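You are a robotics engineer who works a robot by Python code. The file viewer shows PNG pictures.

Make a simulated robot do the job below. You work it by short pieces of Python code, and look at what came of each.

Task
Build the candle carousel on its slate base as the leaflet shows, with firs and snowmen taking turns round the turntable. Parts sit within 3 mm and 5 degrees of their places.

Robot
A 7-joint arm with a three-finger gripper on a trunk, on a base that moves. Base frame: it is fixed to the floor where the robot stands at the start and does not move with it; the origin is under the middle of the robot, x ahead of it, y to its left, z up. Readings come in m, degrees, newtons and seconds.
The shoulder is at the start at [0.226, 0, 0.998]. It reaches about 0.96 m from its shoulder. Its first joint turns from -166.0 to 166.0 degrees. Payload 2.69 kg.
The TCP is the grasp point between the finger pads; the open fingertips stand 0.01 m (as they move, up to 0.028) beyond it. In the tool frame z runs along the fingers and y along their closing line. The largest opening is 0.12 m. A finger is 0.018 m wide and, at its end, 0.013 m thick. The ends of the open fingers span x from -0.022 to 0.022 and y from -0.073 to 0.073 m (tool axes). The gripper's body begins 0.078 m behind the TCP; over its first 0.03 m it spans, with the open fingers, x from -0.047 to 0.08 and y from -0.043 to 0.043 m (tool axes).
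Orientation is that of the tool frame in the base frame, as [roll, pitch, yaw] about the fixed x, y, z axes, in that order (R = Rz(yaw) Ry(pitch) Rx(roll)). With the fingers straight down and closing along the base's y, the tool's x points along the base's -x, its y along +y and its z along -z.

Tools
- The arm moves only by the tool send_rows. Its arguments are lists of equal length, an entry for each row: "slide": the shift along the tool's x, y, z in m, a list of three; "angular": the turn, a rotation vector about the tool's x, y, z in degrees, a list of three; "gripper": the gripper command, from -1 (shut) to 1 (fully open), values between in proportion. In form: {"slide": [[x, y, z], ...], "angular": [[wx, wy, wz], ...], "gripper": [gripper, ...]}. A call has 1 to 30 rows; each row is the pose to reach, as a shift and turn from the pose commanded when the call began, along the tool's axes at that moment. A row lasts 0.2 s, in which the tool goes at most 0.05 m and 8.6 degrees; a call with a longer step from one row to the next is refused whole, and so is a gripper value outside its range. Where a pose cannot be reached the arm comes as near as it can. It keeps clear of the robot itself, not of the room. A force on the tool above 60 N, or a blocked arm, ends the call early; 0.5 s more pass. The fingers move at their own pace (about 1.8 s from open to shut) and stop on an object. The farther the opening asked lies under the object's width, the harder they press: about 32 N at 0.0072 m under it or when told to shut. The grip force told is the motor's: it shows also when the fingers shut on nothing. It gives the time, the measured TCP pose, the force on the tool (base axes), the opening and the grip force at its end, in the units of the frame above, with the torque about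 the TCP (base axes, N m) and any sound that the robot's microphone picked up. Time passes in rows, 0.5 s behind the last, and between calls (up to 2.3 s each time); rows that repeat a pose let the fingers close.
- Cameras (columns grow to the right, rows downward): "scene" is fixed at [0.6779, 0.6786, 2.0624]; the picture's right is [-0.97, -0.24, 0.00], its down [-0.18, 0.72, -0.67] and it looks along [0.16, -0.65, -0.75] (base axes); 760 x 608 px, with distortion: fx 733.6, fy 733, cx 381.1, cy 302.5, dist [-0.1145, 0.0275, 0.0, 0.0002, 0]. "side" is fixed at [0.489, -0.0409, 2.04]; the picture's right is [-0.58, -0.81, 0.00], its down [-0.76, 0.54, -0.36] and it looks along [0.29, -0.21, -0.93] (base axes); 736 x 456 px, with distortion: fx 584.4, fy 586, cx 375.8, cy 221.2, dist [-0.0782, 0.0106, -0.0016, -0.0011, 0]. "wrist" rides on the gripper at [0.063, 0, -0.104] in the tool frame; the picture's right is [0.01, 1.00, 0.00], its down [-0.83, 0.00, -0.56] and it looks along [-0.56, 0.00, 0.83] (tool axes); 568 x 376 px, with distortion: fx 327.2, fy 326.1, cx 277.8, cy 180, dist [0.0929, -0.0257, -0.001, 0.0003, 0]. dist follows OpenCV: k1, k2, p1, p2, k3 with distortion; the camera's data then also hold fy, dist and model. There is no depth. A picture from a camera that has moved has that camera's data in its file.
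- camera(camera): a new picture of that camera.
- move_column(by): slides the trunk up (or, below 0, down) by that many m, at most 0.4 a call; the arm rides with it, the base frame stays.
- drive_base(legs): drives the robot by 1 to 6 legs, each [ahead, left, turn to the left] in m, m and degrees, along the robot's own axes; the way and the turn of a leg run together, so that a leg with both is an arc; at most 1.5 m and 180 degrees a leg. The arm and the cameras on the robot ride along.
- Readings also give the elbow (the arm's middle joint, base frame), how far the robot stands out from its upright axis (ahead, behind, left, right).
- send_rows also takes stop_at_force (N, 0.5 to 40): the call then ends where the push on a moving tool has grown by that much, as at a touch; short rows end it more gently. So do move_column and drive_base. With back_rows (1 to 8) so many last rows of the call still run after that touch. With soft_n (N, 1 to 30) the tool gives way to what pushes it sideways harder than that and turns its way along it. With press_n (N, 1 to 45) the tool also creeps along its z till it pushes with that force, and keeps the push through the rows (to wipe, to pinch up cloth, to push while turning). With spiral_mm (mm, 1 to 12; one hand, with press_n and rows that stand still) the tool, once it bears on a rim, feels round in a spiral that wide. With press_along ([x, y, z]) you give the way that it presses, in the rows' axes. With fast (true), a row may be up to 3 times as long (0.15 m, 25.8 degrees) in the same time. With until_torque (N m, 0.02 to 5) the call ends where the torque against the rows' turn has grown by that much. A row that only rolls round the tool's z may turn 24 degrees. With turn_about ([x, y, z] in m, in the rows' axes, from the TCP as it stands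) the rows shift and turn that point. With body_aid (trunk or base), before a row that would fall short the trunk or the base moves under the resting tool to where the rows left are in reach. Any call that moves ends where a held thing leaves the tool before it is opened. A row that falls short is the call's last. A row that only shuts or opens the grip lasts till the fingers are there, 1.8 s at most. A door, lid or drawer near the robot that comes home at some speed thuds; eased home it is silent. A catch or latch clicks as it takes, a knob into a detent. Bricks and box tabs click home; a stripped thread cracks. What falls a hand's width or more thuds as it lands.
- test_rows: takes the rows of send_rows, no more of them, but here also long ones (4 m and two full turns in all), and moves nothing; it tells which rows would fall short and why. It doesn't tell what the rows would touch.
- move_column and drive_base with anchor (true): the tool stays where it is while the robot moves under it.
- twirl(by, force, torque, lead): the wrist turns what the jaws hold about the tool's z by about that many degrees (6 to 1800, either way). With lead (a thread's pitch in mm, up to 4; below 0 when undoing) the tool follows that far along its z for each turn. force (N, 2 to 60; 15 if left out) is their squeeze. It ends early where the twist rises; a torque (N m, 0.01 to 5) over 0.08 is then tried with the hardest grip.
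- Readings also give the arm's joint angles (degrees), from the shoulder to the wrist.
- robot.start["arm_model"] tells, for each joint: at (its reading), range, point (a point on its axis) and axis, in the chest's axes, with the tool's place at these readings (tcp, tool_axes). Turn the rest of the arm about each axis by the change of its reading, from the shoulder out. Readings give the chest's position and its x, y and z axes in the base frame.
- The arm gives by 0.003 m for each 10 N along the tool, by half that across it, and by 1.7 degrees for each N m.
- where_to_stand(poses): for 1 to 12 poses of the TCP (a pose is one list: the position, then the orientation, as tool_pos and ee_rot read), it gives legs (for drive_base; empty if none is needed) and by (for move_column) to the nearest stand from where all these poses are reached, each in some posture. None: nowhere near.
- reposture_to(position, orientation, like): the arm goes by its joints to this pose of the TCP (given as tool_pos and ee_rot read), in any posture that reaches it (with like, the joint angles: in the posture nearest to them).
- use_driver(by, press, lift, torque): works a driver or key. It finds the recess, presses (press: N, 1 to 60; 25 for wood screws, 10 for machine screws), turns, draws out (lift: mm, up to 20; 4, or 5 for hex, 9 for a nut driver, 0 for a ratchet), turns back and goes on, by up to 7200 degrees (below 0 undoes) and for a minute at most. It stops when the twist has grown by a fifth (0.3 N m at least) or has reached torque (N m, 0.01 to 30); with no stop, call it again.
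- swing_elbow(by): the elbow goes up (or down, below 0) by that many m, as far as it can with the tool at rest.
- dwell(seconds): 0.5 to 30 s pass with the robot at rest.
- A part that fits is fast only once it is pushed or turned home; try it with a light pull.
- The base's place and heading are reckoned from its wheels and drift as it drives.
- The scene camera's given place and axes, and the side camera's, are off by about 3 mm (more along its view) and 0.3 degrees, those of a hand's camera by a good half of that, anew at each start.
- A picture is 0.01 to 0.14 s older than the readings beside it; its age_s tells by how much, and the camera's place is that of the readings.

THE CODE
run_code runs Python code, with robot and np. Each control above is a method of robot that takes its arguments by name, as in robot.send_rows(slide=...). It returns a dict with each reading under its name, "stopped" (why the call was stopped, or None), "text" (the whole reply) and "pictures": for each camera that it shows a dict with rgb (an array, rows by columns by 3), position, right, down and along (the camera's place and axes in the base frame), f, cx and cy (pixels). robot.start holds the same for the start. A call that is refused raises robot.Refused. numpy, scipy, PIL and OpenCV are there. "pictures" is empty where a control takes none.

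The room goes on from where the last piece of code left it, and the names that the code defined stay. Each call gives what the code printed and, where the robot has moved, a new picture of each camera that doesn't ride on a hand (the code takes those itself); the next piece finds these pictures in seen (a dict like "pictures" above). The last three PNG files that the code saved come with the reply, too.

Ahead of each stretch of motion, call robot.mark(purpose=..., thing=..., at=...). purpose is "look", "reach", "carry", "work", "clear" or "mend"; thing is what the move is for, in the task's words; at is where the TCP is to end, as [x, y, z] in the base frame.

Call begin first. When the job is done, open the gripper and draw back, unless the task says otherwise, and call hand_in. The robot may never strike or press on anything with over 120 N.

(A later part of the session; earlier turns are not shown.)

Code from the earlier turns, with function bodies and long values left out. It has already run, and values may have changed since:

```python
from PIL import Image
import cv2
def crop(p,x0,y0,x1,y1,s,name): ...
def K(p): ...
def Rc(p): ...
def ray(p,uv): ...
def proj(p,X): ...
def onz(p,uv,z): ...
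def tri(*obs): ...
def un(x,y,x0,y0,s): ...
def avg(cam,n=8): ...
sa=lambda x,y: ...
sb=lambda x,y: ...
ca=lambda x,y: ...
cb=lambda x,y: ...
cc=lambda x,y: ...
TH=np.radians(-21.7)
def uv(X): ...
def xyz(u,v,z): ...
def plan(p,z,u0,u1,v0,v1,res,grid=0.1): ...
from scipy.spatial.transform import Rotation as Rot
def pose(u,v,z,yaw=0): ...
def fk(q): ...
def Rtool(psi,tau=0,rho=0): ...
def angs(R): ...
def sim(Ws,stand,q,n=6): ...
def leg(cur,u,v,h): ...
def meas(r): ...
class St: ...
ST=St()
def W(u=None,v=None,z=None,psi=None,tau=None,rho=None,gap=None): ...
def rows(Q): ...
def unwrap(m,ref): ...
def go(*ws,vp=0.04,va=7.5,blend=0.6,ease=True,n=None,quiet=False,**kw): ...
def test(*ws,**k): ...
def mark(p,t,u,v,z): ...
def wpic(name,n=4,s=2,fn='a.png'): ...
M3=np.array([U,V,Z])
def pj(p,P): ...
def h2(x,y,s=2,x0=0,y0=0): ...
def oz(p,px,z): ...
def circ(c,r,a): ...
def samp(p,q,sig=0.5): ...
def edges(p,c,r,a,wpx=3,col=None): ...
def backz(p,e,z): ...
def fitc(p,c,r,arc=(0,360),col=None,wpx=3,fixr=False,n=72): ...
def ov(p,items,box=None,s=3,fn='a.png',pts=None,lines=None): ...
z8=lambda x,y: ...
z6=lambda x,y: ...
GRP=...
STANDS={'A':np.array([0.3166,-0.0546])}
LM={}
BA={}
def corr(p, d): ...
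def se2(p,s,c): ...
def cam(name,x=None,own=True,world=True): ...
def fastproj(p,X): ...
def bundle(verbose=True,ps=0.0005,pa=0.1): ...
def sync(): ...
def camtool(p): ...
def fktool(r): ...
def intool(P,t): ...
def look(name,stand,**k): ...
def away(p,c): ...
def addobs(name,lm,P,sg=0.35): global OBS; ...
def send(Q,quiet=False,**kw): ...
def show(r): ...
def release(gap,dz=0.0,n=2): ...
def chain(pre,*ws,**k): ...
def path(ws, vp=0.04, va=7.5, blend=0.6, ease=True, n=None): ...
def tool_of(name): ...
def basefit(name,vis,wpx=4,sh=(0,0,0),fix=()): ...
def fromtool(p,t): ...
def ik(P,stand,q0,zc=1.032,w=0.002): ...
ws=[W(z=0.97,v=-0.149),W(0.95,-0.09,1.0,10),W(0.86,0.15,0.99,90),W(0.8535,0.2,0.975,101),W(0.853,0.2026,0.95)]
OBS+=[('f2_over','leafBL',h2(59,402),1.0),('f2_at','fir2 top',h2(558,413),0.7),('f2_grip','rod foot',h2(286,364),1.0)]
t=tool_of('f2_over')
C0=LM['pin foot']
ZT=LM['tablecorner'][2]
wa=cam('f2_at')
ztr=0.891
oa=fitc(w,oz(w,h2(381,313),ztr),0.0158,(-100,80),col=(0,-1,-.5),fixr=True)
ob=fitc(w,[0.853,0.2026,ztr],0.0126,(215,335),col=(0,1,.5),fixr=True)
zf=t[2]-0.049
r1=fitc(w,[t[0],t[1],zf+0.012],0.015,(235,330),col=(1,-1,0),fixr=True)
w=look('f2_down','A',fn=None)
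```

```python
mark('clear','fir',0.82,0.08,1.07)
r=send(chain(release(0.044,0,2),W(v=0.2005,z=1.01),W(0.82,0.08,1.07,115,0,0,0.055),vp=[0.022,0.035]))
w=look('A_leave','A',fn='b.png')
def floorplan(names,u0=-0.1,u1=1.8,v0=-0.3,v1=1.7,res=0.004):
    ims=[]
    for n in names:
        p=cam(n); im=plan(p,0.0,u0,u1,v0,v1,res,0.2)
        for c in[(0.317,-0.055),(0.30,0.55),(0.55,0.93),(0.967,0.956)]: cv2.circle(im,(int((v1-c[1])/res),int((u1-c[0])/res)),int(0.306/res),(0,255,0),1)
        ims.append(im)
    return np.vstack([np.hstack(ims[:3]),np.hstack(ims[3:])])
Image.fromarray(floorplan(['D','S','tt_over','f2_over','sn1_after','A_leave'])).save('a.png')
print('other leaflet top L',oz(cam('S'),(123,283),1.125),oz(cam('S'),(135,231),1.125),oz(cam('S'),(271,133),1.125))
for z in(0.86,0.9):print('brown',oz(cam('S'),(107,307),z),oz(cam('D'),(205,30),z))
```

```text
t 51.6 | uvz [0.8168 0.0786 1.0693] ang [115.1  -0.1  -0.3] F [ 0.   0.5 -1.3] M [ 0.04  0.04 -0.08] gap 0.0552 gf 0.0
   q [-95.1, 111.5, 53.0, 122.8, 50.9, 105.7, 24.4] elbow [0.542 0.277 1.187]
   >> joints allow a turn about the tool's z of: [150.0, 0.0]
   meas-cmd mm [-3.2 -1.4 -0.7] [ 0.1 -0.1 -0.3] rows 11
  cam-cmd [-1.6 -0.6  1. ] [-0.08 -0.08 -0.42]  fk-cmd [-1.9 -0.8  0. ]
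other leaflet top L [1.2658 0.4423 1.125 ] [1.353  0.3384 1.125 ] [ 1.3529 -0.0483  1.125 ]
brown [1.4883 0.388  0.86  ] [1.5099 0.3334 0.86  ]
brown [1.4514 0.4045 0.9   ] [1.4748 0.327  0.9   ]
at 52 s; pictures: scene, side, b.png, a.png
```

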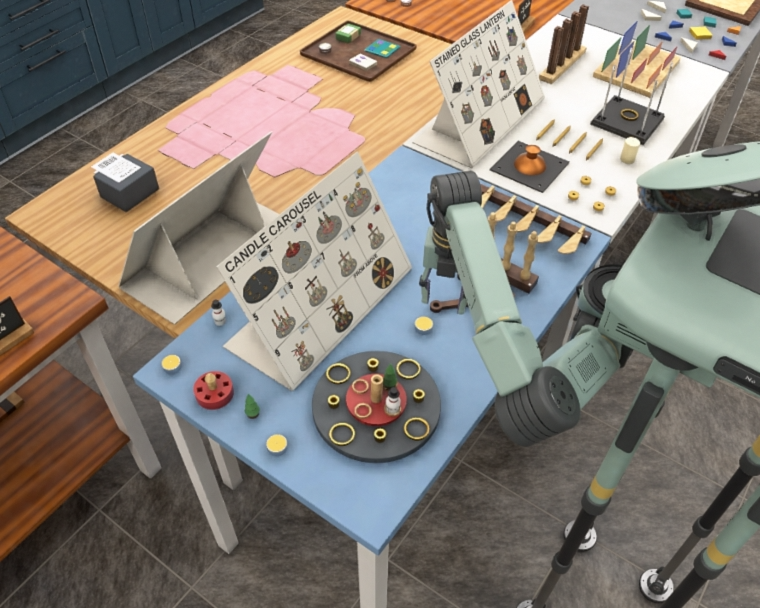

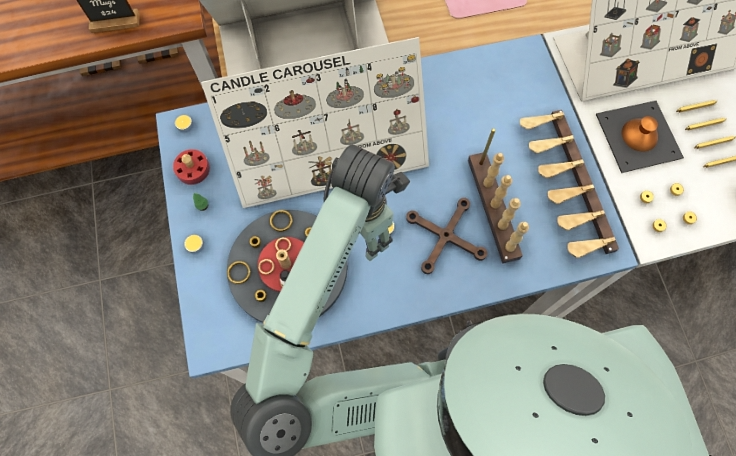

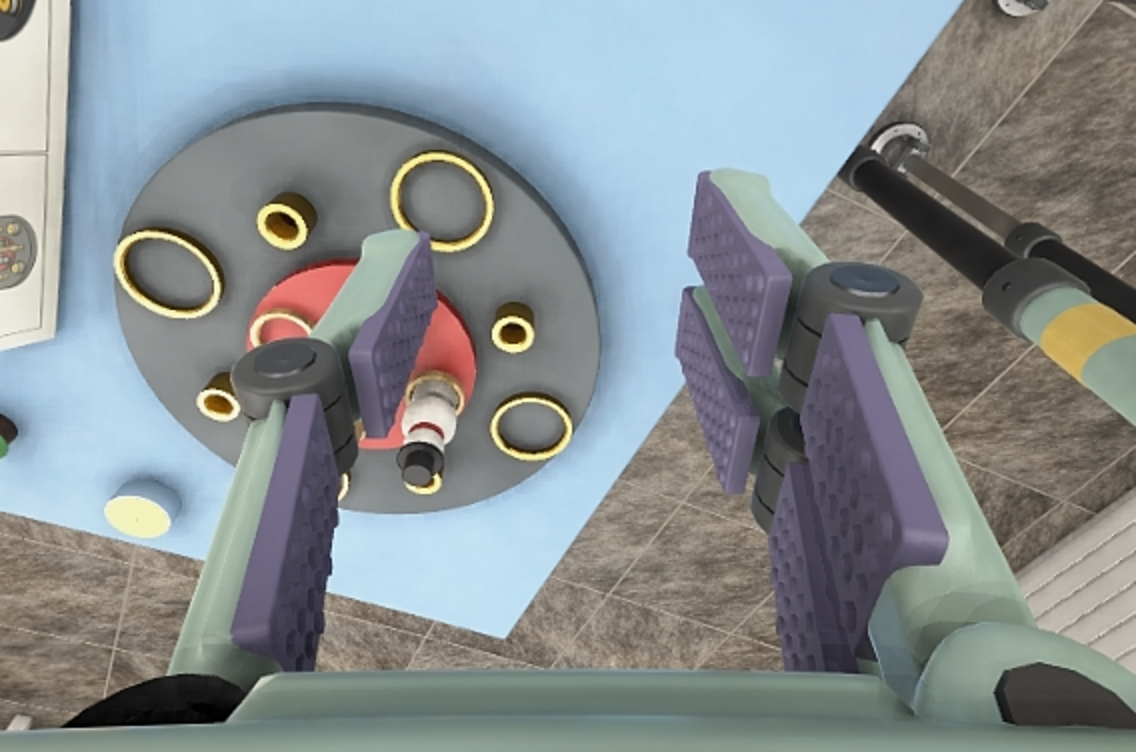

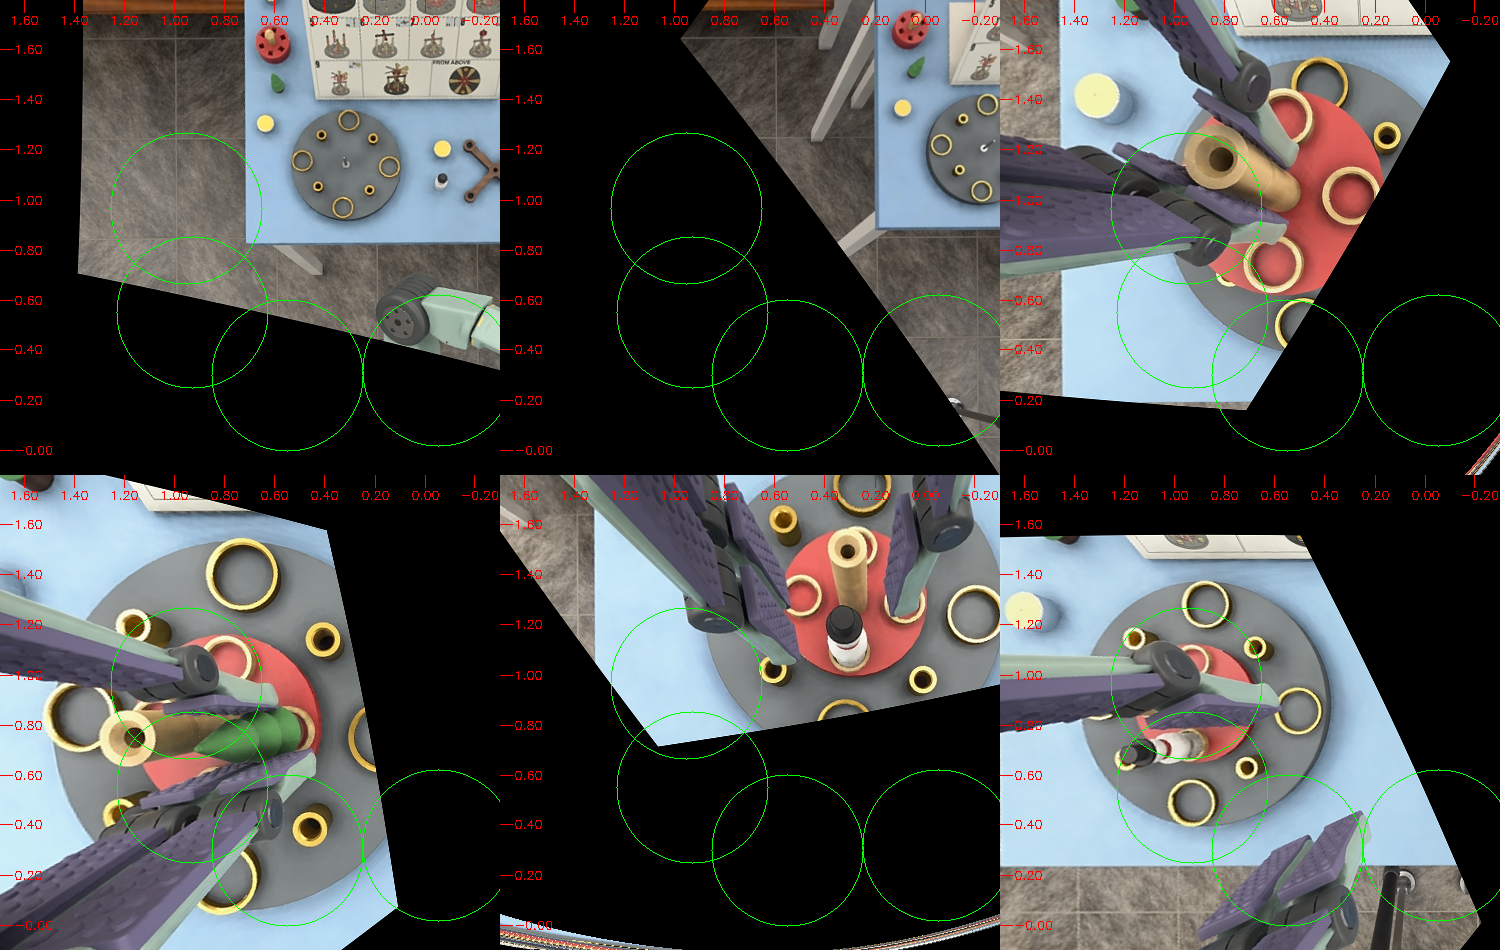

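```python
print('wall',oz(cam('A_leave'),h2(1020,575),0),oz(cam('A_leave'),h2(1134,490),0))
print('snow2',oz(cam('S'),ca(457,130),ZT+0.065),oz(cam('S'),ca(476,258),ZT),'c4',LM['cand4'],'c1',LM['cand1'],'c2',LM['cand2'],'fir1',LM['fir1 top'],'hub',LM['hubknob'],LM['leafTL'],LM['leafBL'])
def sheet(a,b,v0,v1): return np.array([[a[0]+(b[0]-a[0])*s,v,a[1]+(b[1]-a[1])*s] for s in np.linspace(0,1,16) for v in np.linspace(v0,v1,30)])
OB={'leaf':sheet((1.011,0.86),(1.161,1.126),-0.107,0.313),'leaf2':sheet((1.52,0.86),(1.358,1.12),-0.07,0.335)}
def dseg(P,a,b):
    d=b-a; s=np.clip((P-a)@d/(d@d+1e-12),0,1); return np.linalg.norm(P-a-s[:,None]*d,axis=1).min()
def clear(P,pts,obs):
    sh,el,wr=pts; Rt=M3@Rtool(*P[3:6]); tcp=np.array(P[:3]); tp=lambda x:tcp+Rt@np.array(x)
    parts={'up':(sh,el,0.06),'elb':(el,el,0.076),'fore':(el,wr,0.048),'wr':(wr,wr,0.064),'hand':(wr,tp([0,0,-0.11]),0.05),'cam':(tp([0.04,0,-0.15]),tp([0.066,0,-0.11]),0.025)}
    return min((round(dseg(O,a,b)-r_,3),k,n) for k,(a,b,r_) in parts.items() for n,O in obs.items())
def sim(Ws,stand,q,n=6,obs=None,pr=True):
    obs=obs or OB; worst=(9,)
    for A,B in zip(Ws[:-1],Ws[1:]):
        cl=(9,)
        for s in np.linspace(0,1,n+1)[1:]:
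            P=np.array(A)*(1-s)+np.array(B)*s; q,e,pts=ik(P,stand,q); cl=min(cl,clear(P,pts,obs))
        worst=min(worst,cl)
        if pr: print(np.round(B,3),'q',q.round(0),'err %.3f'%e if e>0.001 else '','elb',pts[1].round(3),cl)
    return q,worst
q=np.array(ST.r['joint angles'])
for shu,shv,h in[(1.08,0.76,-60),(1.06,0.75,-60)]:
    a=np.radians(h); st=(shu-0.226*np.cos(a),shv-0.226*np.sin(a),h); print('stand',np.round(st,3))
    s0=(st[0]+0.5*np.cos(a)-0.134*np.sin(a),st[1]+0.5*np.sin(a)+0.134*np.cos(a),1.07,115+h,0)
    Ws=[s0,(1.05,0.43,1.0,-60,0),(1.038,0.398,0.905,-70,0),(1.038,0.398,1.0,-70,0),(0.858,0.282,0.99,-79,0),(0.858,0.282,0.935,-79,0),(0.858,0.29,1.01,-79,0),(1.1,0.45,1.0,20,0),(1.262,0.42,1.0,90,0),(1.262,0.265,0.98,90,0),(1.262,0.265,0.9,90,0),(1.262,0.265,0.98,90,0),(1.25,0.43,1.0,90,0),(1.05,0.43,1.0,130,0),(0.896,0.24,1.0,180,0),(0.896,0.24,0.93,180,0),(0.896,0.24,1.01,180,0),(1.1,0.45,1.0,120,0),(1.262,0.42,0.98,90,0),(1.257,0.111,0.95,90,0),(1.257,0.111,0.89,90,0),(1.257,0.111,0.95,90,0),(1.25,0.43,0.98,90,0),(1.05,0.43,0.98,90,0),(0.757,0.249,0.91,90,0)]
    print(sim(Ws,st,q)[1])
```

```text
wall [-0.8597  0.8309  0.    ] [-0.8511  0.4914  0.    ]
snow2 [1.255  0.2654 0.9232] [1.2555 0.2704 0.8582] c4 [1.2578 0.1112 0.8746] c1 [1.2494 0.4136 0.8746] c2 [0.9505 0.4265 0.8747] fir1 [1.0377 0.3977 0.9268] hub [1.132  0.4079 0.9157] [1.1607 0.3125 1.1249] [1.0104 0.3123 0.8621]
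stand [  0.967   0.956 -60.   ]
[  1.05   0.43   1.   -60.     0.  ] q [-34. 108.  63. 126.  59.  99.  81.]  elb [1.369 0.583 1.159] (np.float64(0.097), 'hand', 'leaf')
[  1.038   0.398   0.905 -70.      0.   ] q [-29. 101.  77. 128.  73.  94.  90.]  elb [1.365 0.55  1.108] (np.float64(0.05), 'hand', 'leaf')
[  1.038   0.398   1.    -70.      0.   ] q [-29. 107.  66. 121.  62. 101.  91.]  elb [1.353 0.555 1.152] (np.float64(0.054), 'hand', 'leaf')
[  0.858   0.282   0.99  -79.      0.   ] q [  7. 109.  80.  89.  71.  99.  99.]  elb [1.178 0.435 1.156] (np.float64(0.05), 'elb', 'leaf')
[  0.858   0.282   0.935 -79.      0.   ] q [  6. 105.  84.  93.  74.  95.  98.]  elb [1.186 0.428 1.13 ] (np.float64(0.042), 'elb', 'leaf')
[  0.858   0.29    1.01  -79.      0.   ] q [  7. 111.  79.  89.  69. 101.  99.]  elb [1.178 0.438 1.166] (np.float64(0.044), 'elb', 'leaf')
[ 1.1   0.45  1.   20.    0.  ] q [-51. 119.  64. 129.  52.  89.  15.]  elb [1.38  0.679 1.218] (np.float64(0.083), 'fore', 'leaf')
[ 1.262  0.42   1.    90.     0.   ] q [-67. 124.  76. 117.  54.  86. -23.]  elb [1.376 0.763 1.241] (np.float64(0.037), 'cam', 'leaf')
[ 1.262  0.265  0.98  90.     0.   ] q [-39. 120.  92.  90.  60.  88. -20.]  elb [1.358 0.614 1.211] (np.float64(0.046), 'hand', 'leaf2')
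[ 1.262  0.265  0.9   90.     0.   ] q [-38. 115.  98.  95.  66.  81. -23.]  elb [1.373 0.607 1.179] (np.float64(0.027), 'fore', 'leaf2')
[ 1.262  0.265  0.98  90.     0.   ] q [-39. 120.  92.  90.  60.  88. -20.]  elb [1.359 0.614 1.211] (np.float64(0.032), 'fore', 'leaf2')
[ 1.25  0.43  1.   90.    0.  ] q [-68. 123.  73. 120.  54.  86. -25.]  elb [1.378 0.768 1.237] (np.float64(0.047), 'hand', 'leaf')
[  1.05   0.43   1.   130.     0.  ] q [-42. 124.  69. 126.  51.  85. -99.]  elb [1.346 0.637 1.244] (np.float64(0.033), 'cam', 'leaf')
[  0.896   0.24    1.    180.      0.   ] q [   5.  123.   96.   82.   57.   89. -146.]  elb [1.176 0.468 1.222] (np.float64(0.055), 'cam', 'leaf')
[  0.896   0.24    0.93  180.      0.   ] q [   5.  118.  100.   88.   61.   82. -148.]  elb [1.185 0.455 1.197] (np.float64(0.069), 'fore', 'leaf')
[  0.896   0.24    1.01  180.      0.   ] q [   5.  123.   96.   82.   57.   90. -145.]  elb [1.175 0.469 1.226] (np.float64(0.075), 'fore', 'leaf')
[  1.1    0.45   1.   120.     0.  ] q [-45. 108.  61. 129.  57.  99. -92.]  elb [1.397 0.642 1.16 ] (np.float64(0.039), 'cam', 'leaf')
[ 1.262  0.42   0.98  90.     0.   ] q [-56.  94.  63. 119.  72. 111. -37.]  elb [1.435 0.704 1.074] (np.float64(0.045), 'cam', 'leaf')
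[ 1.257  0.111  0.95  90.     0.   ] q [ -9.  99.  79.  46.  90. 104.  -8.]  elb [1.274 0.462 1.098] (np.float64(0.017), 'fore', 'leaf2')
[ 1.257  0.111  0.89  90.     0.   ] q [-11.  95.  81.  52.  92. 100. -11.]  elb [1.289 0.466 1.066] (np.float64(0.032), 'wr', 'leaf')
[ 1.257  0.111  0.95  90.     0.   ] q [ -9.  99.  79.  46.  90. 104.  -8.]  elb [1.274 0.462 1.098] (np.float64(0.032), 'wr', 'leaf')
[ 1.25  0.43  0.98 90.    0.  ] q [-56.  94.  62. 121.  71. 111. -40.]  elb [1.435 0.706 1.074] (np.float64(0.018), 'fore', 'leaf2')
[ 1.05  0.43  0.98 90.    0.  ] q [-33. 105.  65. 128.  62. 100. -71.]  elb [1.372 0.575 1.138] (np.float64(0.027), 'cam', 'leaf')
[ 0.757  0.249  0.91  90.     0.   ] q [ 24. 103.  89.  75.  78.  94. -69.]  elb [1.081 0.407 1.113] (np.float64(0.028), 'elb', 'leaf')
(np.float64(0.017), 'fore', 'leaf2')
stand [  0.947   0.946 -60.   ]
[  1.05   0.43   1.   -60.     0.  ] q [-37. 106.  61. 128.  59. 101.  82.]  elb [1.363 0.59  1.149] (np.float64(0.097), 'hand', 'leaf')
[  1.038   0.398   0.905 -70.      0.   ] q [-33.  99.  75. 130.  74.  95.  91.]  elb [1.36  0.558 1.098] (np.float64(0.05), 'hand', 'leaf')
[  1.038   0.398   1.    -70.      0.   ] q [-32. 106.  64. 123.  62. 102.  93.]  elb [1.348 0.561 1.144] (np.float64(0.054), 'hand', 'leaf')
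[  0.858   0.282   0.99  -79.      0.   ] q [  4. 109.  79.  93.  70. 100.  98.]  elb [1.18  0.431 1.153] (np.float64(0.046), 'elb', 'leaf')
[  0.858   0.282   0.935 -79.      0.   ] q [  3. 105.  83.  97.  74.  95.  97.]  elb [1.187 0.425 1.128] (np.float64(0.039), 'elb', 'leaf')
[  0.858   0.29    1.01  -79.      0.   ] q [  3. 110.  77.  93.  69. 101.  98.]  elb [1.179 0.435 1.163] (np.float64(0.041), 'elb', 'leaf')
[ 1.1   0.45  1.   20.    0.  ] q [-55. 117.  63. 131.  53.  91.  17.]  elb [1.37  0.689 1.208] (np.float64(0.081), 'fore', 'leaf')
[ 1.262  0.42   1.    90.     0.   ] q [-70. 124.  76. 117.  54.  86. -19.]  elb [1.355 0.769 1.24 ] (np.float64(0.037), 'cam', 'leaf')
[ 1.262  0.265  0.98  90.     0.   ] q [-41. 120.  92.  91.  60.  88. -18.]  elb [1.345 0.617 1.21 ] (np.float64(0.046), 'hand', 'leaf2')
[ 1.262  0.265  0.9   90.     0.   ] q [-41. 115.  97.  96.  66.  81. -21.]  elb [1.36  0.611 1.178] (np.float64(0.03), 'fore', 'leaf2')
[ 1.262  0.265  0.98  90.     0.   ] q [-41. 120.  92.  91.  60.  88. -18.]  elb [1.345 0.617 1.21 ] (np.float64(0.035), 'fore', 'leaf2')
[ 1.25  0.43  1.   90.    0.  ] q [-71. 122.  73. 119.  54.  87. -22.]  elb [1.359 0.775 1.234] (np.float64(0.047), 'hand', 'leaf')
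[  1.05   0.43   1.   130.     0.  ] q [-47. 124.  67. 128.  50.  85. -96.]  elb [1.336 0.652 1.245] (np.float64(0.033), 'cam', 'leaf')
[  0.896   0.24    1.    180.      0.   ] q [   1.  123.   94.   86.   57.   88. -146.]  elb [1.176 0.468 1.227] (np.float64(0.055), 'cam', 'leaf')
[  0.896   0.24    0.93  180.      0.   ] q [   1.  119.   99.   92.   61.   82. -148.]  elb [1.184 0.455 1.201] (np.float64(0.071), 'fore', 'leaf')
[  0.896   0.24    1.01  180.      0.   ] q [   1.  124.   94.   85.   56.   89. -145.]  elb [1.175 0.47  1.23 ] (np.float64(0.077), 'fore', 'leaf')
[  1.1    0.45   1.   120.     0.  ] q [-49. 106.  60. 131.  57. 101. -90.]  elb [1.387 0.652 1.151] (np.float64(0.039), 'cam', 'leaf')
[ 1.262  0.42   0.98  90.     0.   ] q [-59.  93.  62. 119.  73. 113. -34.]  elb [1.418 0.71  1.066] (np.float64(0.045), 'cam', 'leaf')
[ 1.257  0.111  0.95  90.     0.   ] q [-11.  99.  78.  48.  91. 105.  -8.]  elb [1.268 0.461 1.095] (np.float64(0.02), 'fore', 'leaf2')
[ 1.257  0.111  0.89  90.     0.   ] q [-14.  94.  80.  53.  93. 100. -10.]  elb [1.282 0.466 1.063] (np.float64(0.032), 'wr', 'leaf')
[ 1.257  0.111  0.95  90.     0.   ] q [-11.  99.  78.  48.  91. 105.  -8.]  elb [1.268 0.461 1.095] (np.float64(0.032), 'wr', 'leaf')
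[ 1.25  0.43  0.98 90.    0.  ] q [-59.  93.  61. 121.  72. 113. -37.]  elb [1.418 0.713 1.066] (np.float64(0.022), 'fore', 'leaf2')
[ 1.05  0.43  0.98 90.    0.  ] q [-37. 103.  63. 130.  62. 101. -69.]  elb [1.366 0.584 1.131] (np.float64(0.027), 'cam', 'leaf')
[ 0.757  0.249  0.91  90.     0.   ] q [ 20. 103.  89.  80.  77.  94. -71.]  elb [1.085 0.399 1.115] (np.float64(0.023), 'elb', 'leaf')
(np.float64(0.02), 'fore', 'leaf2')
at 52 s; pictures: none, as the robot has not moved
```

```python
def legs(cur,stops):
    out=[];c=list(cur)
    for u,v,h in stops:
        out.append(leg(c,u,v,h)); p=xyz(u,v,0); c=[p[0],p[1],np.degrees(TH)+h]
    return out
def base(r): b=r['robot x, y, heading']; return np.r_[uv([b[0],b[1],0])[:2],b[2]-np.degrees(TH)]
basefit('A_leave',['sockAB','sockBC','ringA','ringC'])
Ls=legs(ST.r['robot x, y, heading'],[(0.30,0.58,-10),(0.58,0.94,-35),(0.957,0.961,-60)]); print(np.round(Ls,3))
mark('reach','fir',1.038,0.398,0.905)
r=robot.drive_base(legs=Ls); ST.r=r; show(r); print(base(r),r['stopped'])
ST.cmd=meas(r); STANDS['B']=base(r)[:2]
w=look('B0','B')
```

```text
sockAB [-0.4 -0.4] 10.62 0.11 72;  sockBC [-0.6 -0.1] 10.65 0.12 72;  ringA [-0.  -0.1] 23.37 0.13 72;  ringC [-0.2  0.2] 23.37 0.16 72;
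[[ -0.071   0.632 -10.3  ]
 [  0.122   0.443 -25.   ]
 [  0.241   0.294 -25.   ]]
t 63.8 | uvz [1.3154 0.5896 1.0687] ang [54.7 -0.  -0.2] F [-0.1  0.1  0.5] M [0.02 0.01 0.01] gap 0.0552 gf 0.1
   q [-90.8, 106.2, 51.0, 122.8, 53.1, 110.8, 20.2] elbow [1.374 0.914 1.155]
[  0.9545   0.9578 -60.1   ] None
  cam-cmd [ 2.2 -0.2  1.1] [ 0.09 -0.11 -0.  ]  fk-cmd [ 1.  -0.6  1.2]
at 64 s; pictures: scene, side, a.png
```

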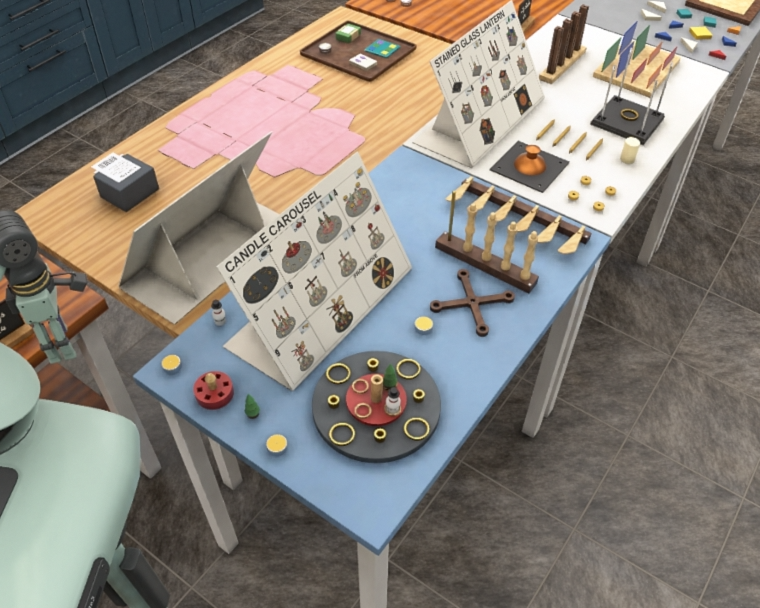

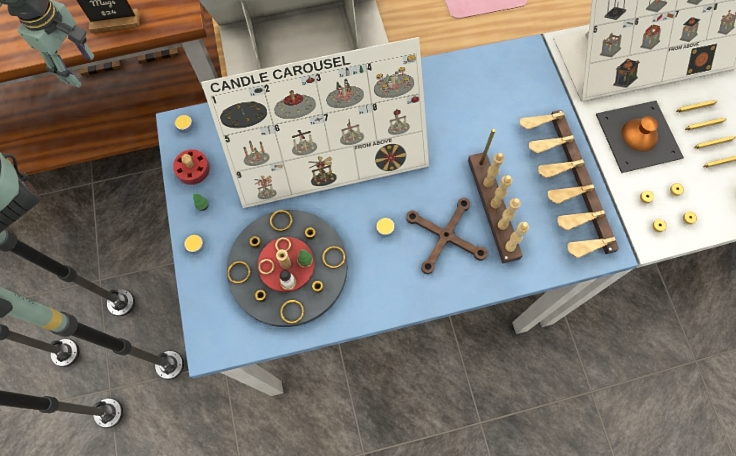

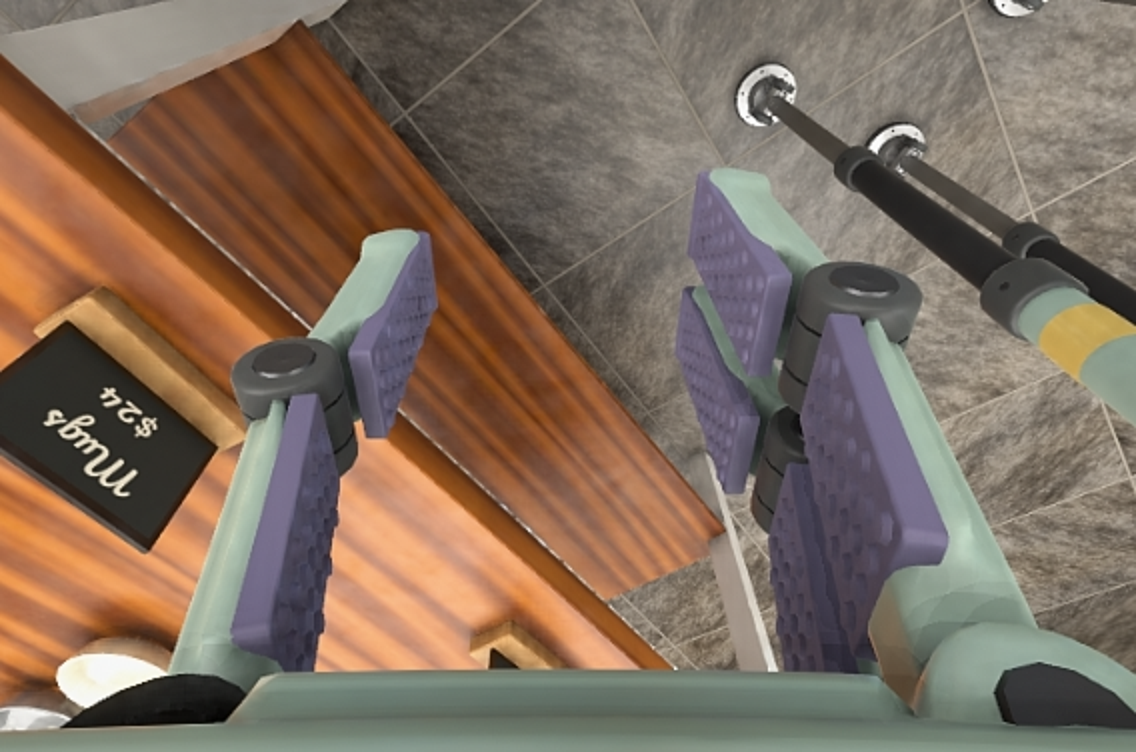

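```python
ws=[W(1.15,0.48,1.03,-25,0,0),W(1.035,0.415,0.99,-79,0,0,0.055)]
test(*ws)
r=go(*ws,va=7.8)
w=look('f1_pre','B')
```

```text
every row is in reach
t 68.0 | uvz [1.0381 0.4145 0.993 ] ang [-78.7  -0.1  -0.1] F [-0.2  0.3  0.8] M [ 0.   -0.01  0.  ] gap 0.0552 gf 0.0
   q [-31.2, 105.8, 65.7, 123.6, 62.9, 100.3, 100.2] elbow [1.354 0.572 1.144]
   >> joints allow a turn about the tool's z of: [70.0, -280.0]
   meas-cmd mm [ 3.1 -0.5  3. ] [ 0.3 -0.1 -0.1] rows 19
  cam-cmd [ 2.4 -0.2  2.4] [ 0.34 -0.11 -0.04]  fk-cmd [ 2.4 -1.8  2.2]
at 68 s; pictures: scene, side, a.png
```

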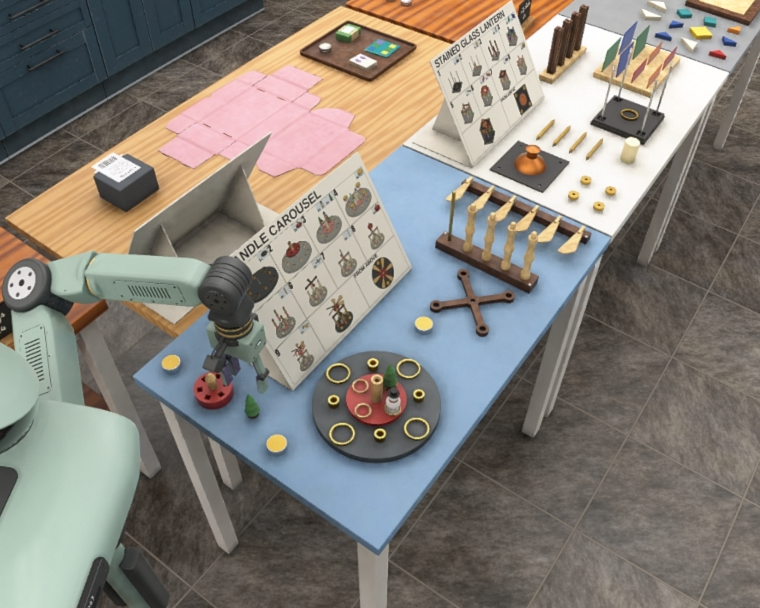

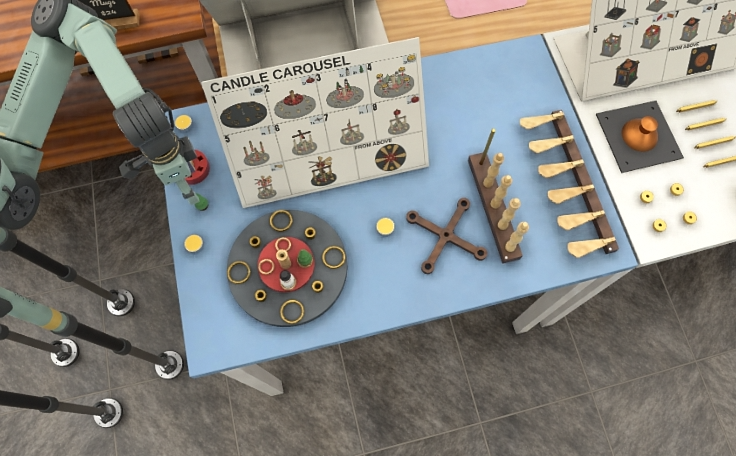

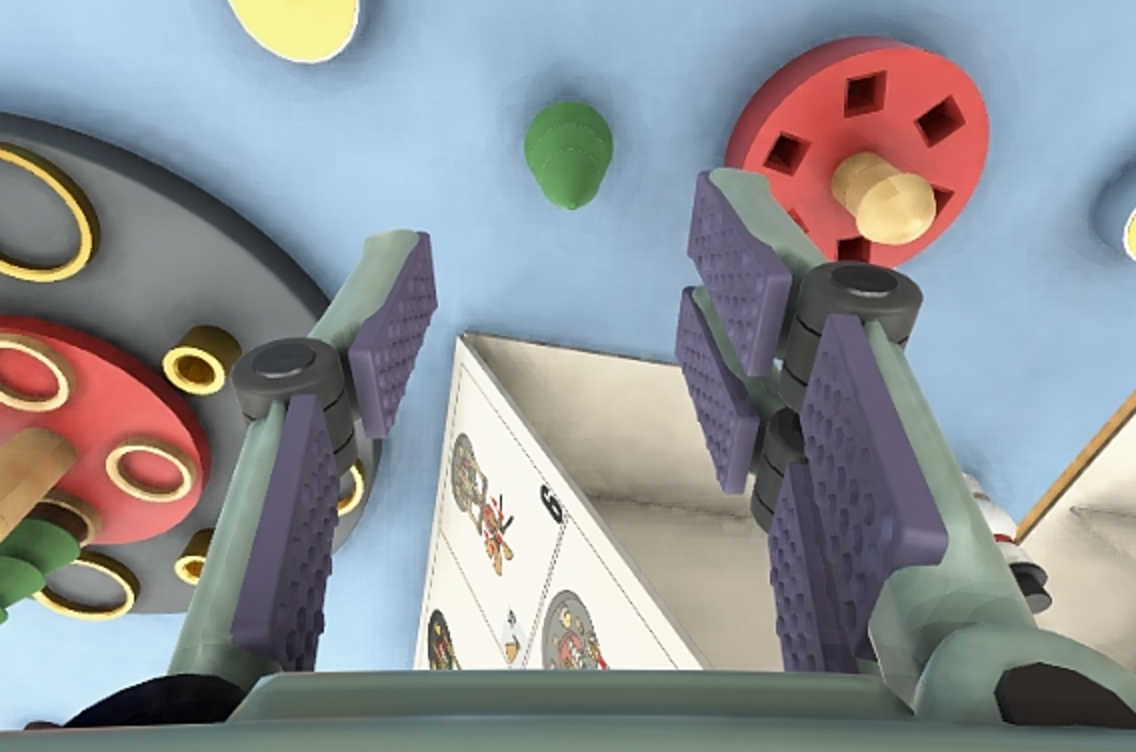

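```python
OBS+=[('f1_pre','sockDA',h2(194,370),1),('f1_pre','ringB',h2(84,585),1.5),('f1_pre','leafBL',h2(458,337),1),('f1_pre','fir1 top',h2(572,208),.7)]
bundle(False,ps=0.0008)
basefit('f1_pre',['sockDA',('ringB',(-130,60)),('ringD',(-130,30)),('sockAB',(120,300))],wpx=3)
w=cam('f1_pre'); o=fitc(w,LM['cand2'],0.0191,(-150,-20),col=(-1,-1,0),fixr=True); print(o[:3],LM['cand2']); addobs('f1_pre','cand2',o[0],0.8)
bundle(False,ps=0.0008); print('sB',BA['sB'][:2]*1000,np.degrees(BA['sB'][2]),BA['cf1_pre'])
ST.stand='B'
def toworld(m):
    s=BA.get('s'+ST.stand)
    if s is None: return m
    c=STANDS[ST.stand]; a=s[2]; Rz=np.array([[np.cos(a),-np.sin(a)],[np.sin(a),np.cos(a)]]); m=np.array(m,float)
    m[:2]=Rz@(m[:2]-c)+c+s[:2]
    if len(m)>3: m[3]+=np.degrees(a)
    return m
_meas=meas
def meas(r): return toworld(np.r_[uv(r['tool_pos']),angs(Rot.from_euler('xyz',r['ee_rot'],degrees=True).as_matrix())])
def mark(p,t,u,v,z):
    P=np.array([u,v,z]); P=2*P-toworld(P); robot.mark(purpose=p,thing=t,at=[float(x) for x in xyz(*P)])
def show(r):
    m=meas(r); F=uv(r['contact_force'])
    print('t',r['clock'],'| uvz',m[:3].round(4),'ang',m[3:].round(1),'F',F.round(1),'M',uv(r['moment']).round(2),'gap',r['finger_gap'],'gf',r['grip_force'])
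    print('   q',r['joint angles'],'elbow',toworld(uv(r['elbow'])).round(3))
    known=('clock','tool_pos','ee_rot','contact_force','moment','finger_gap','grip_force','joint angles','elbow','trunk travel','robot x','stands out','chest','joints allow')
    for l in r['text'].split('\n'):
        if not l.startswith(known): print('   >>',l[:260] if not l.startswith('stopped in row') else l[:60])
def look(name,stand=None,**k):
    p=wpic(name,**k); p['stand']=stand or ST.stand; p['ct']=unwrap(toworld(camtool(p)),ST.cmd); p['fk']=unwrap(toworld(fktool(ST.r)),ST.cmd)
    print('  cam-cmd',((p['ct']-ST.cmd)[:3]*1000).round(1),(p['ct']-ST.cmd)[3:].round(2),' fk-cmd',((p['fk']-ST.cmd)[:3]*1000).round(1)); return p
w=cam('f1_pre'); t=tool_of('f1_pre'); print(t, LM['fir1 top']); ZT=LM['tablecorner'][2]
o1=fitc(w,[*LM['fir1 top'][:2],ZT+0.012],0.015,(0,200),col=(0,0,1)); print('rim1',o1[:3],ZT)
ov(w,[(LM[k],0.0233) for k in GRP['ring']]+[(LM[k],0.0105) for k in GRP['sock']]+[(LM['cand2'],0.019),(LM['cand1'],0.019),o1[:2]],s=2,pts=[LM['leafBL'],LM['hubknob'],[1.255,0.2654,0.9232]])
crop(w,350,10,505,145,7,'b.png')
```

```text
sockDA [-0.2 -0.5] 10.61 0.1 72;  ringB [-0.6 -1.4] 23.3 0.15 72;  ringD [-0.5 -0.4] 23.3 0.11 61;  sockAB [-0.2 -1. ] 10.5 0.11 57;
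(array([0.9505, 0.4266, 0.8746]), 0.0191, 0.07256464304099437) [0.9506 0.4265 0.8746]
sB [  0.3493 -16.7371] -0.354230795131121 [-0.      0.      0.     -0.0001 -0.     -0.    ]
[  1.0344   0.3976   0.9924 -79.0128  -0.1113  -0.0334] [1.0383 0.3981 0.9261]
rim1 (array([1.0382, 0.3978, 0.87  ]), np.float64(0.015046173306225387), 0.08028598145700619) 0.8580461366230467
at 68 s; pictures: a.png, b.png
```

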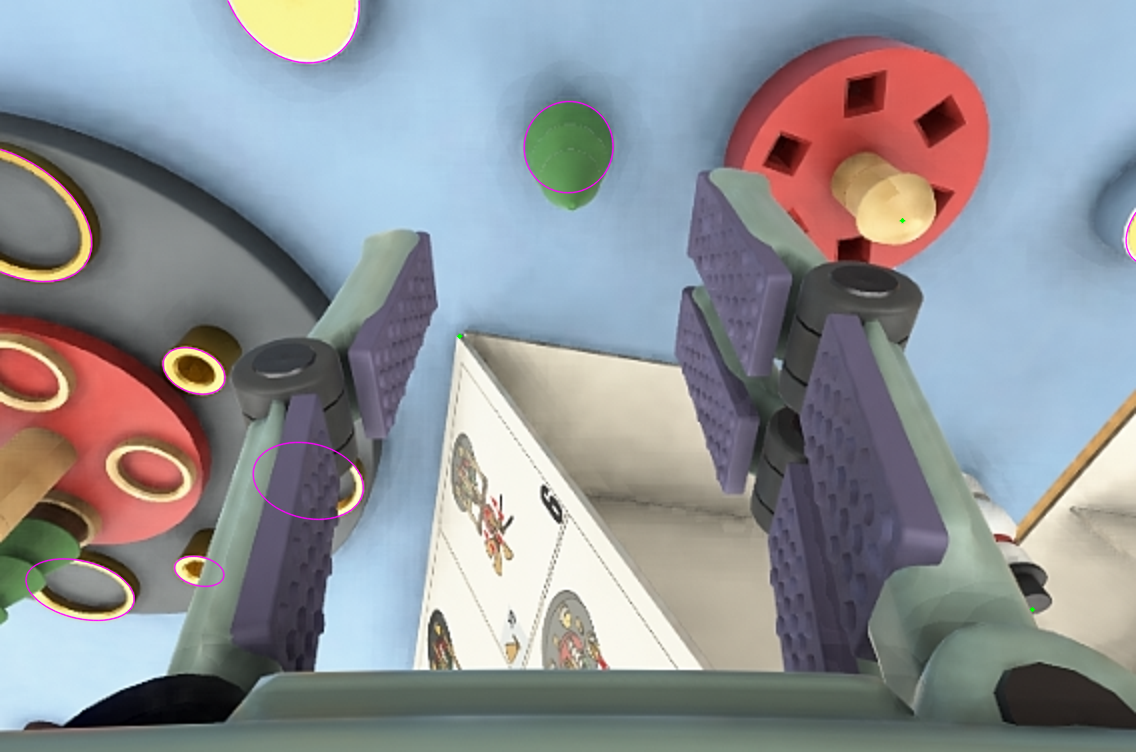

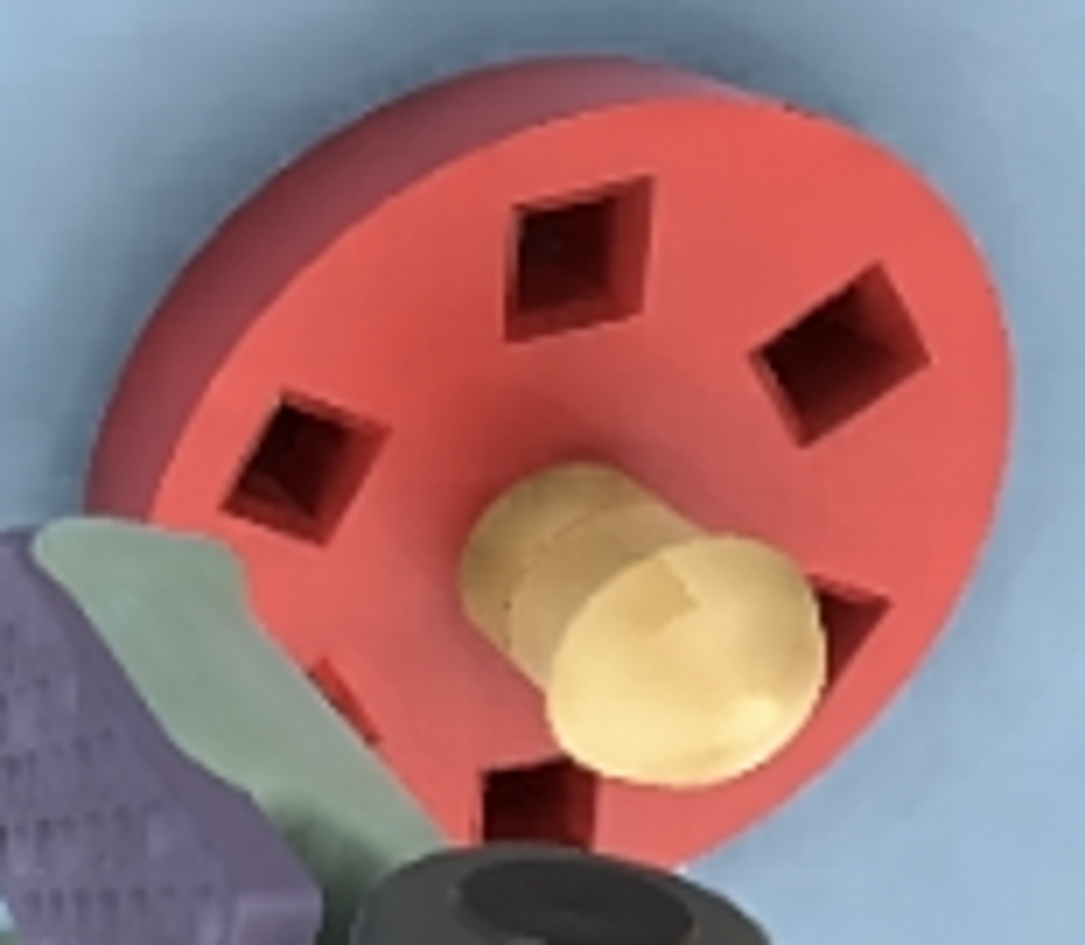

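```python
ST.cmd=t.copy()
r=go(W(1.0382,0.3979,0.96,-79,0,0,0.046),W(z=0.9075),vp=0.014)
w=look('f1_at',fn='b.png')
r=go(W(gap=0.0175),n=1)
w=look('f1_grip')
stB=tuple(toworld(np.r_[base(ST.r)[:2],0,base(ST.r)[2]])[[0,1,3]]); print(stB)
_=sim([(1.038,0.398,0.907,-79,0),(1.038,0.398,0.99,-79,0),(0.87,0.31,0.99,-79,0),(0.858,0.282,0.935,-79,0)],stB,np.array(ST.r['joint angles']))
```

```text
t 70.0 | uvz [1.0376 0.3964 0.9076] ang [-79.3  -0.1  -0.2] F [ 0.7 -0.7  0.3] M [0.01 0.   0.01] gap 0.0461 gf 0.0
   q [-32.3, 99.8, 75.8, 129.9, 73.2, 94.3, 99.3] elbow [1.365 0.552 1.105]
   meas-cmd mm [-0.6 -1.5  0.1] [-0.25 -0.1  -0.2 ] rows 8
  cam-cmd [-1.4 -1.5  0.5] [-0.18 -0.09 -0.18]  fk-cmd [-0.5 -1.5  0.1]
t 71.4 | uvz [1.0376 0.3964 0.9075] ang [-79.3  -0.1  -0.2] F [0.9 0.7 0.7] M [-0.04  0.01 -0.03] gap 0.0228 gf 18.0
   q [-32.3, 99.8, 75.8, 129.9, 73.2, 94.3, 99.3] elbow [1.365 0.552 1.105]
   >> mean force: [-0.08, -0.27, 0.03]
   meas-cmd mm [-0.6 -1.5  0. ] [-0.25 -0.1  -0.2 ] rows 1
  cam-cmd [-1.4 -1.5  0.5] [-0.19 -0.09 -0.18]  fk-cmd [-0.5 -1.4  0.1]
(np.float64(0.9552941564129258), np.float64(0.9410221356683193), np.float64(-60.45423079513112))
[  1.038   0.398   0.99  -79.      0.   ] q [-32. 106.  65. 124.  63. 101. 100.]  elb [1.354 0.554 1.143] (np.float64(0.054), 'hand', 'leaf')
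[  0.87   0.31   0.99 -79.     0.  ] q [ -0. 111.  78. 100.  67.  97.  95.]  elb [1.203 0.437 1.166] (np.float64(0.061), 'elb', 'leaf')
[  0.858   0.282   0.935 -79.      0.   ] q [  3. 107.  84.  98.  73.  93.  96.]  elb [1.19  0.421 1.138] (np.float64(0.037), 'elb', 'leaf')
at 71 s; pictures: scene, side, b.png, a.png
```

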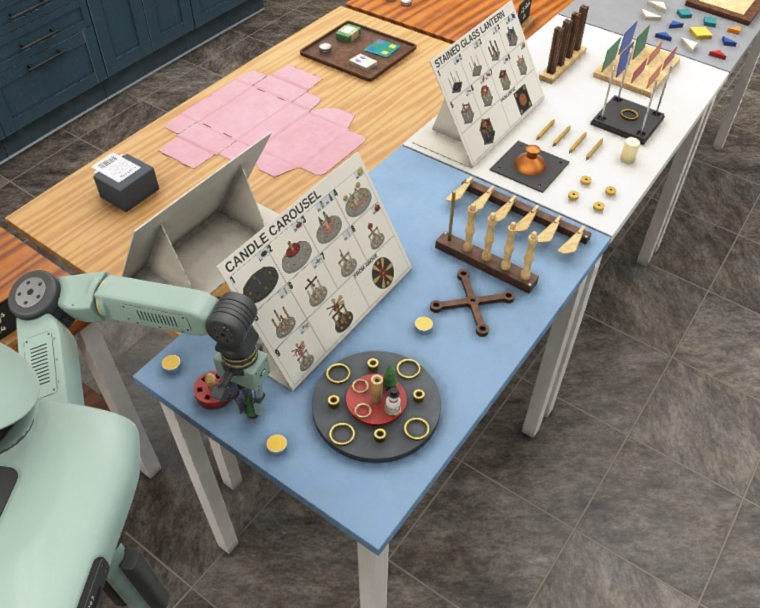

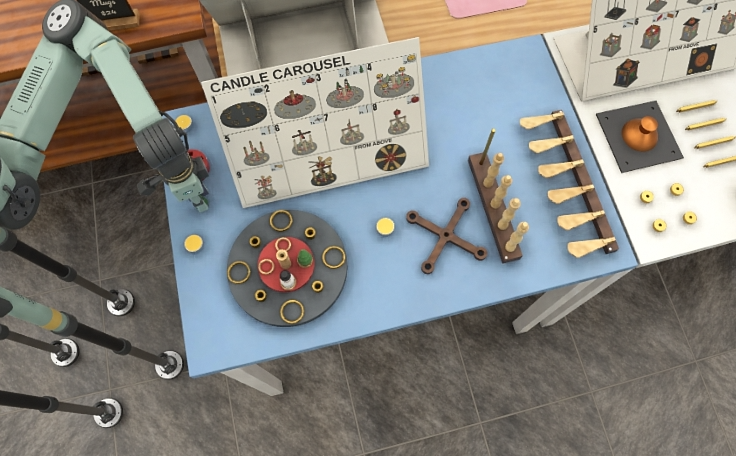

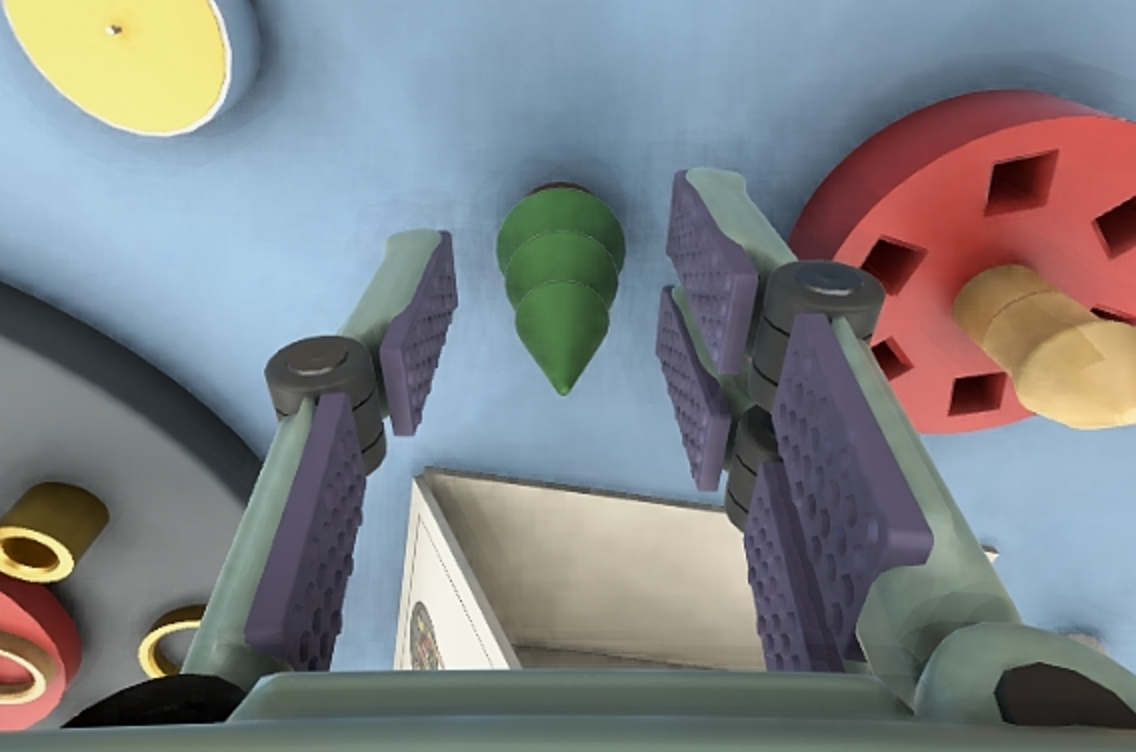

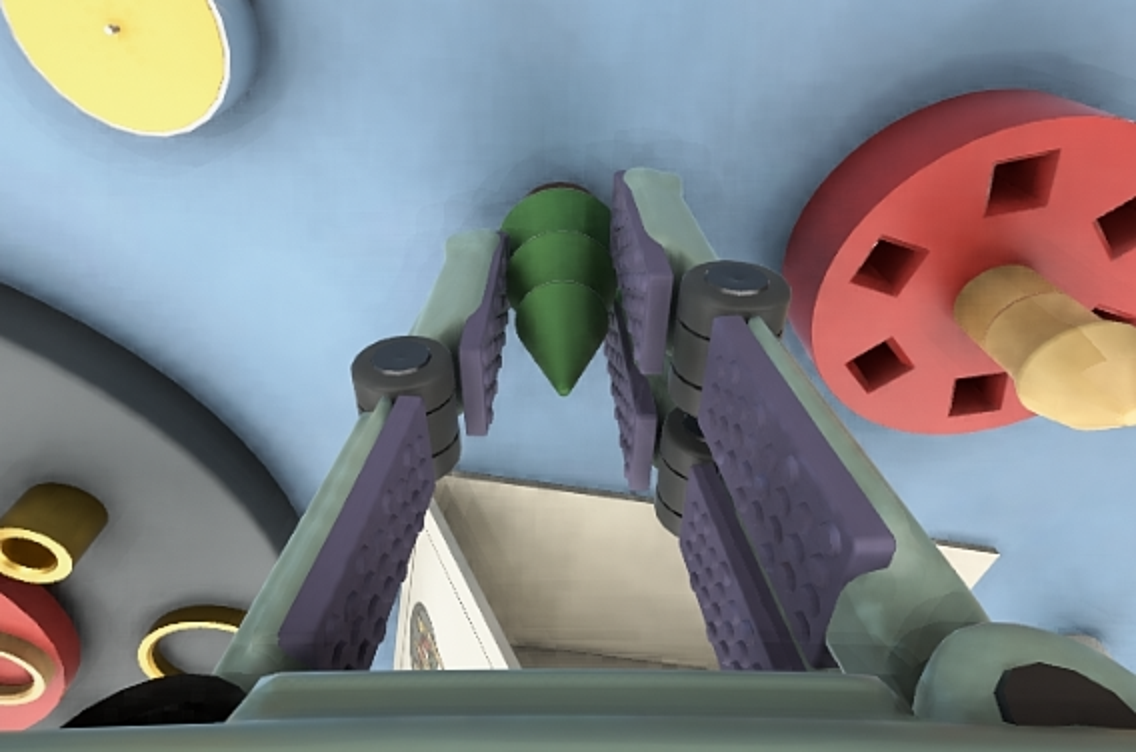

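```python
mark('carry','fir',0.858,0.282,0.936)
r=go(W(z=0.965),W(0.99,0.39,0.985),W(0.868,0.305,0.98),W(0.858,0.2835,0.951),vp=[0.025,0.035,0.035,0.015])
w=look('f1_over')
basefit('f1_over',['sockCD','sockDA','ringC',('ringD',(-150,-30)),('sockBC',(180,360)),('ringB',(-160,-10))])
```

```text
t 74.4 | uvz [0.8563 0.2825 0.9504] ang [-79.4   0.1  -0.2] F [ 0.5  0.1 -0.6] M [ 0.    0.   -0.01] gap 0.0228 gf 19.1
   q [3.5, 107.1, 82.9, 96.4, 72.2, 94.7, 97.0] elbow [1.187 0.426 1.147]
   meas-cmd mm [-1.7 -1.  -0.6] [-0.35  0.1  -0.2 ] rows 13
  cam-cmd [-3.4 -0.5  0.3] [-0.29  0.06 -0.21]  fk-cmd [-2.4 -1.   0.5]
  sockCD [-1. -1.] 10.52 0.05 72;  sockDA [-1.3 -1. ] 10.54 0.06 72;  ringC [-1.2 -1.1] 23.27 0.07 72;  ringD [-1.3 -0.8] 23.3 0.05 70;  sockBC [-1.4 -1.4] 10.5 0.1 28;  ringB [-1.3 -1.2] 23.3 0.12 45;
at 74 s; pictures: scene, side, a.png
```

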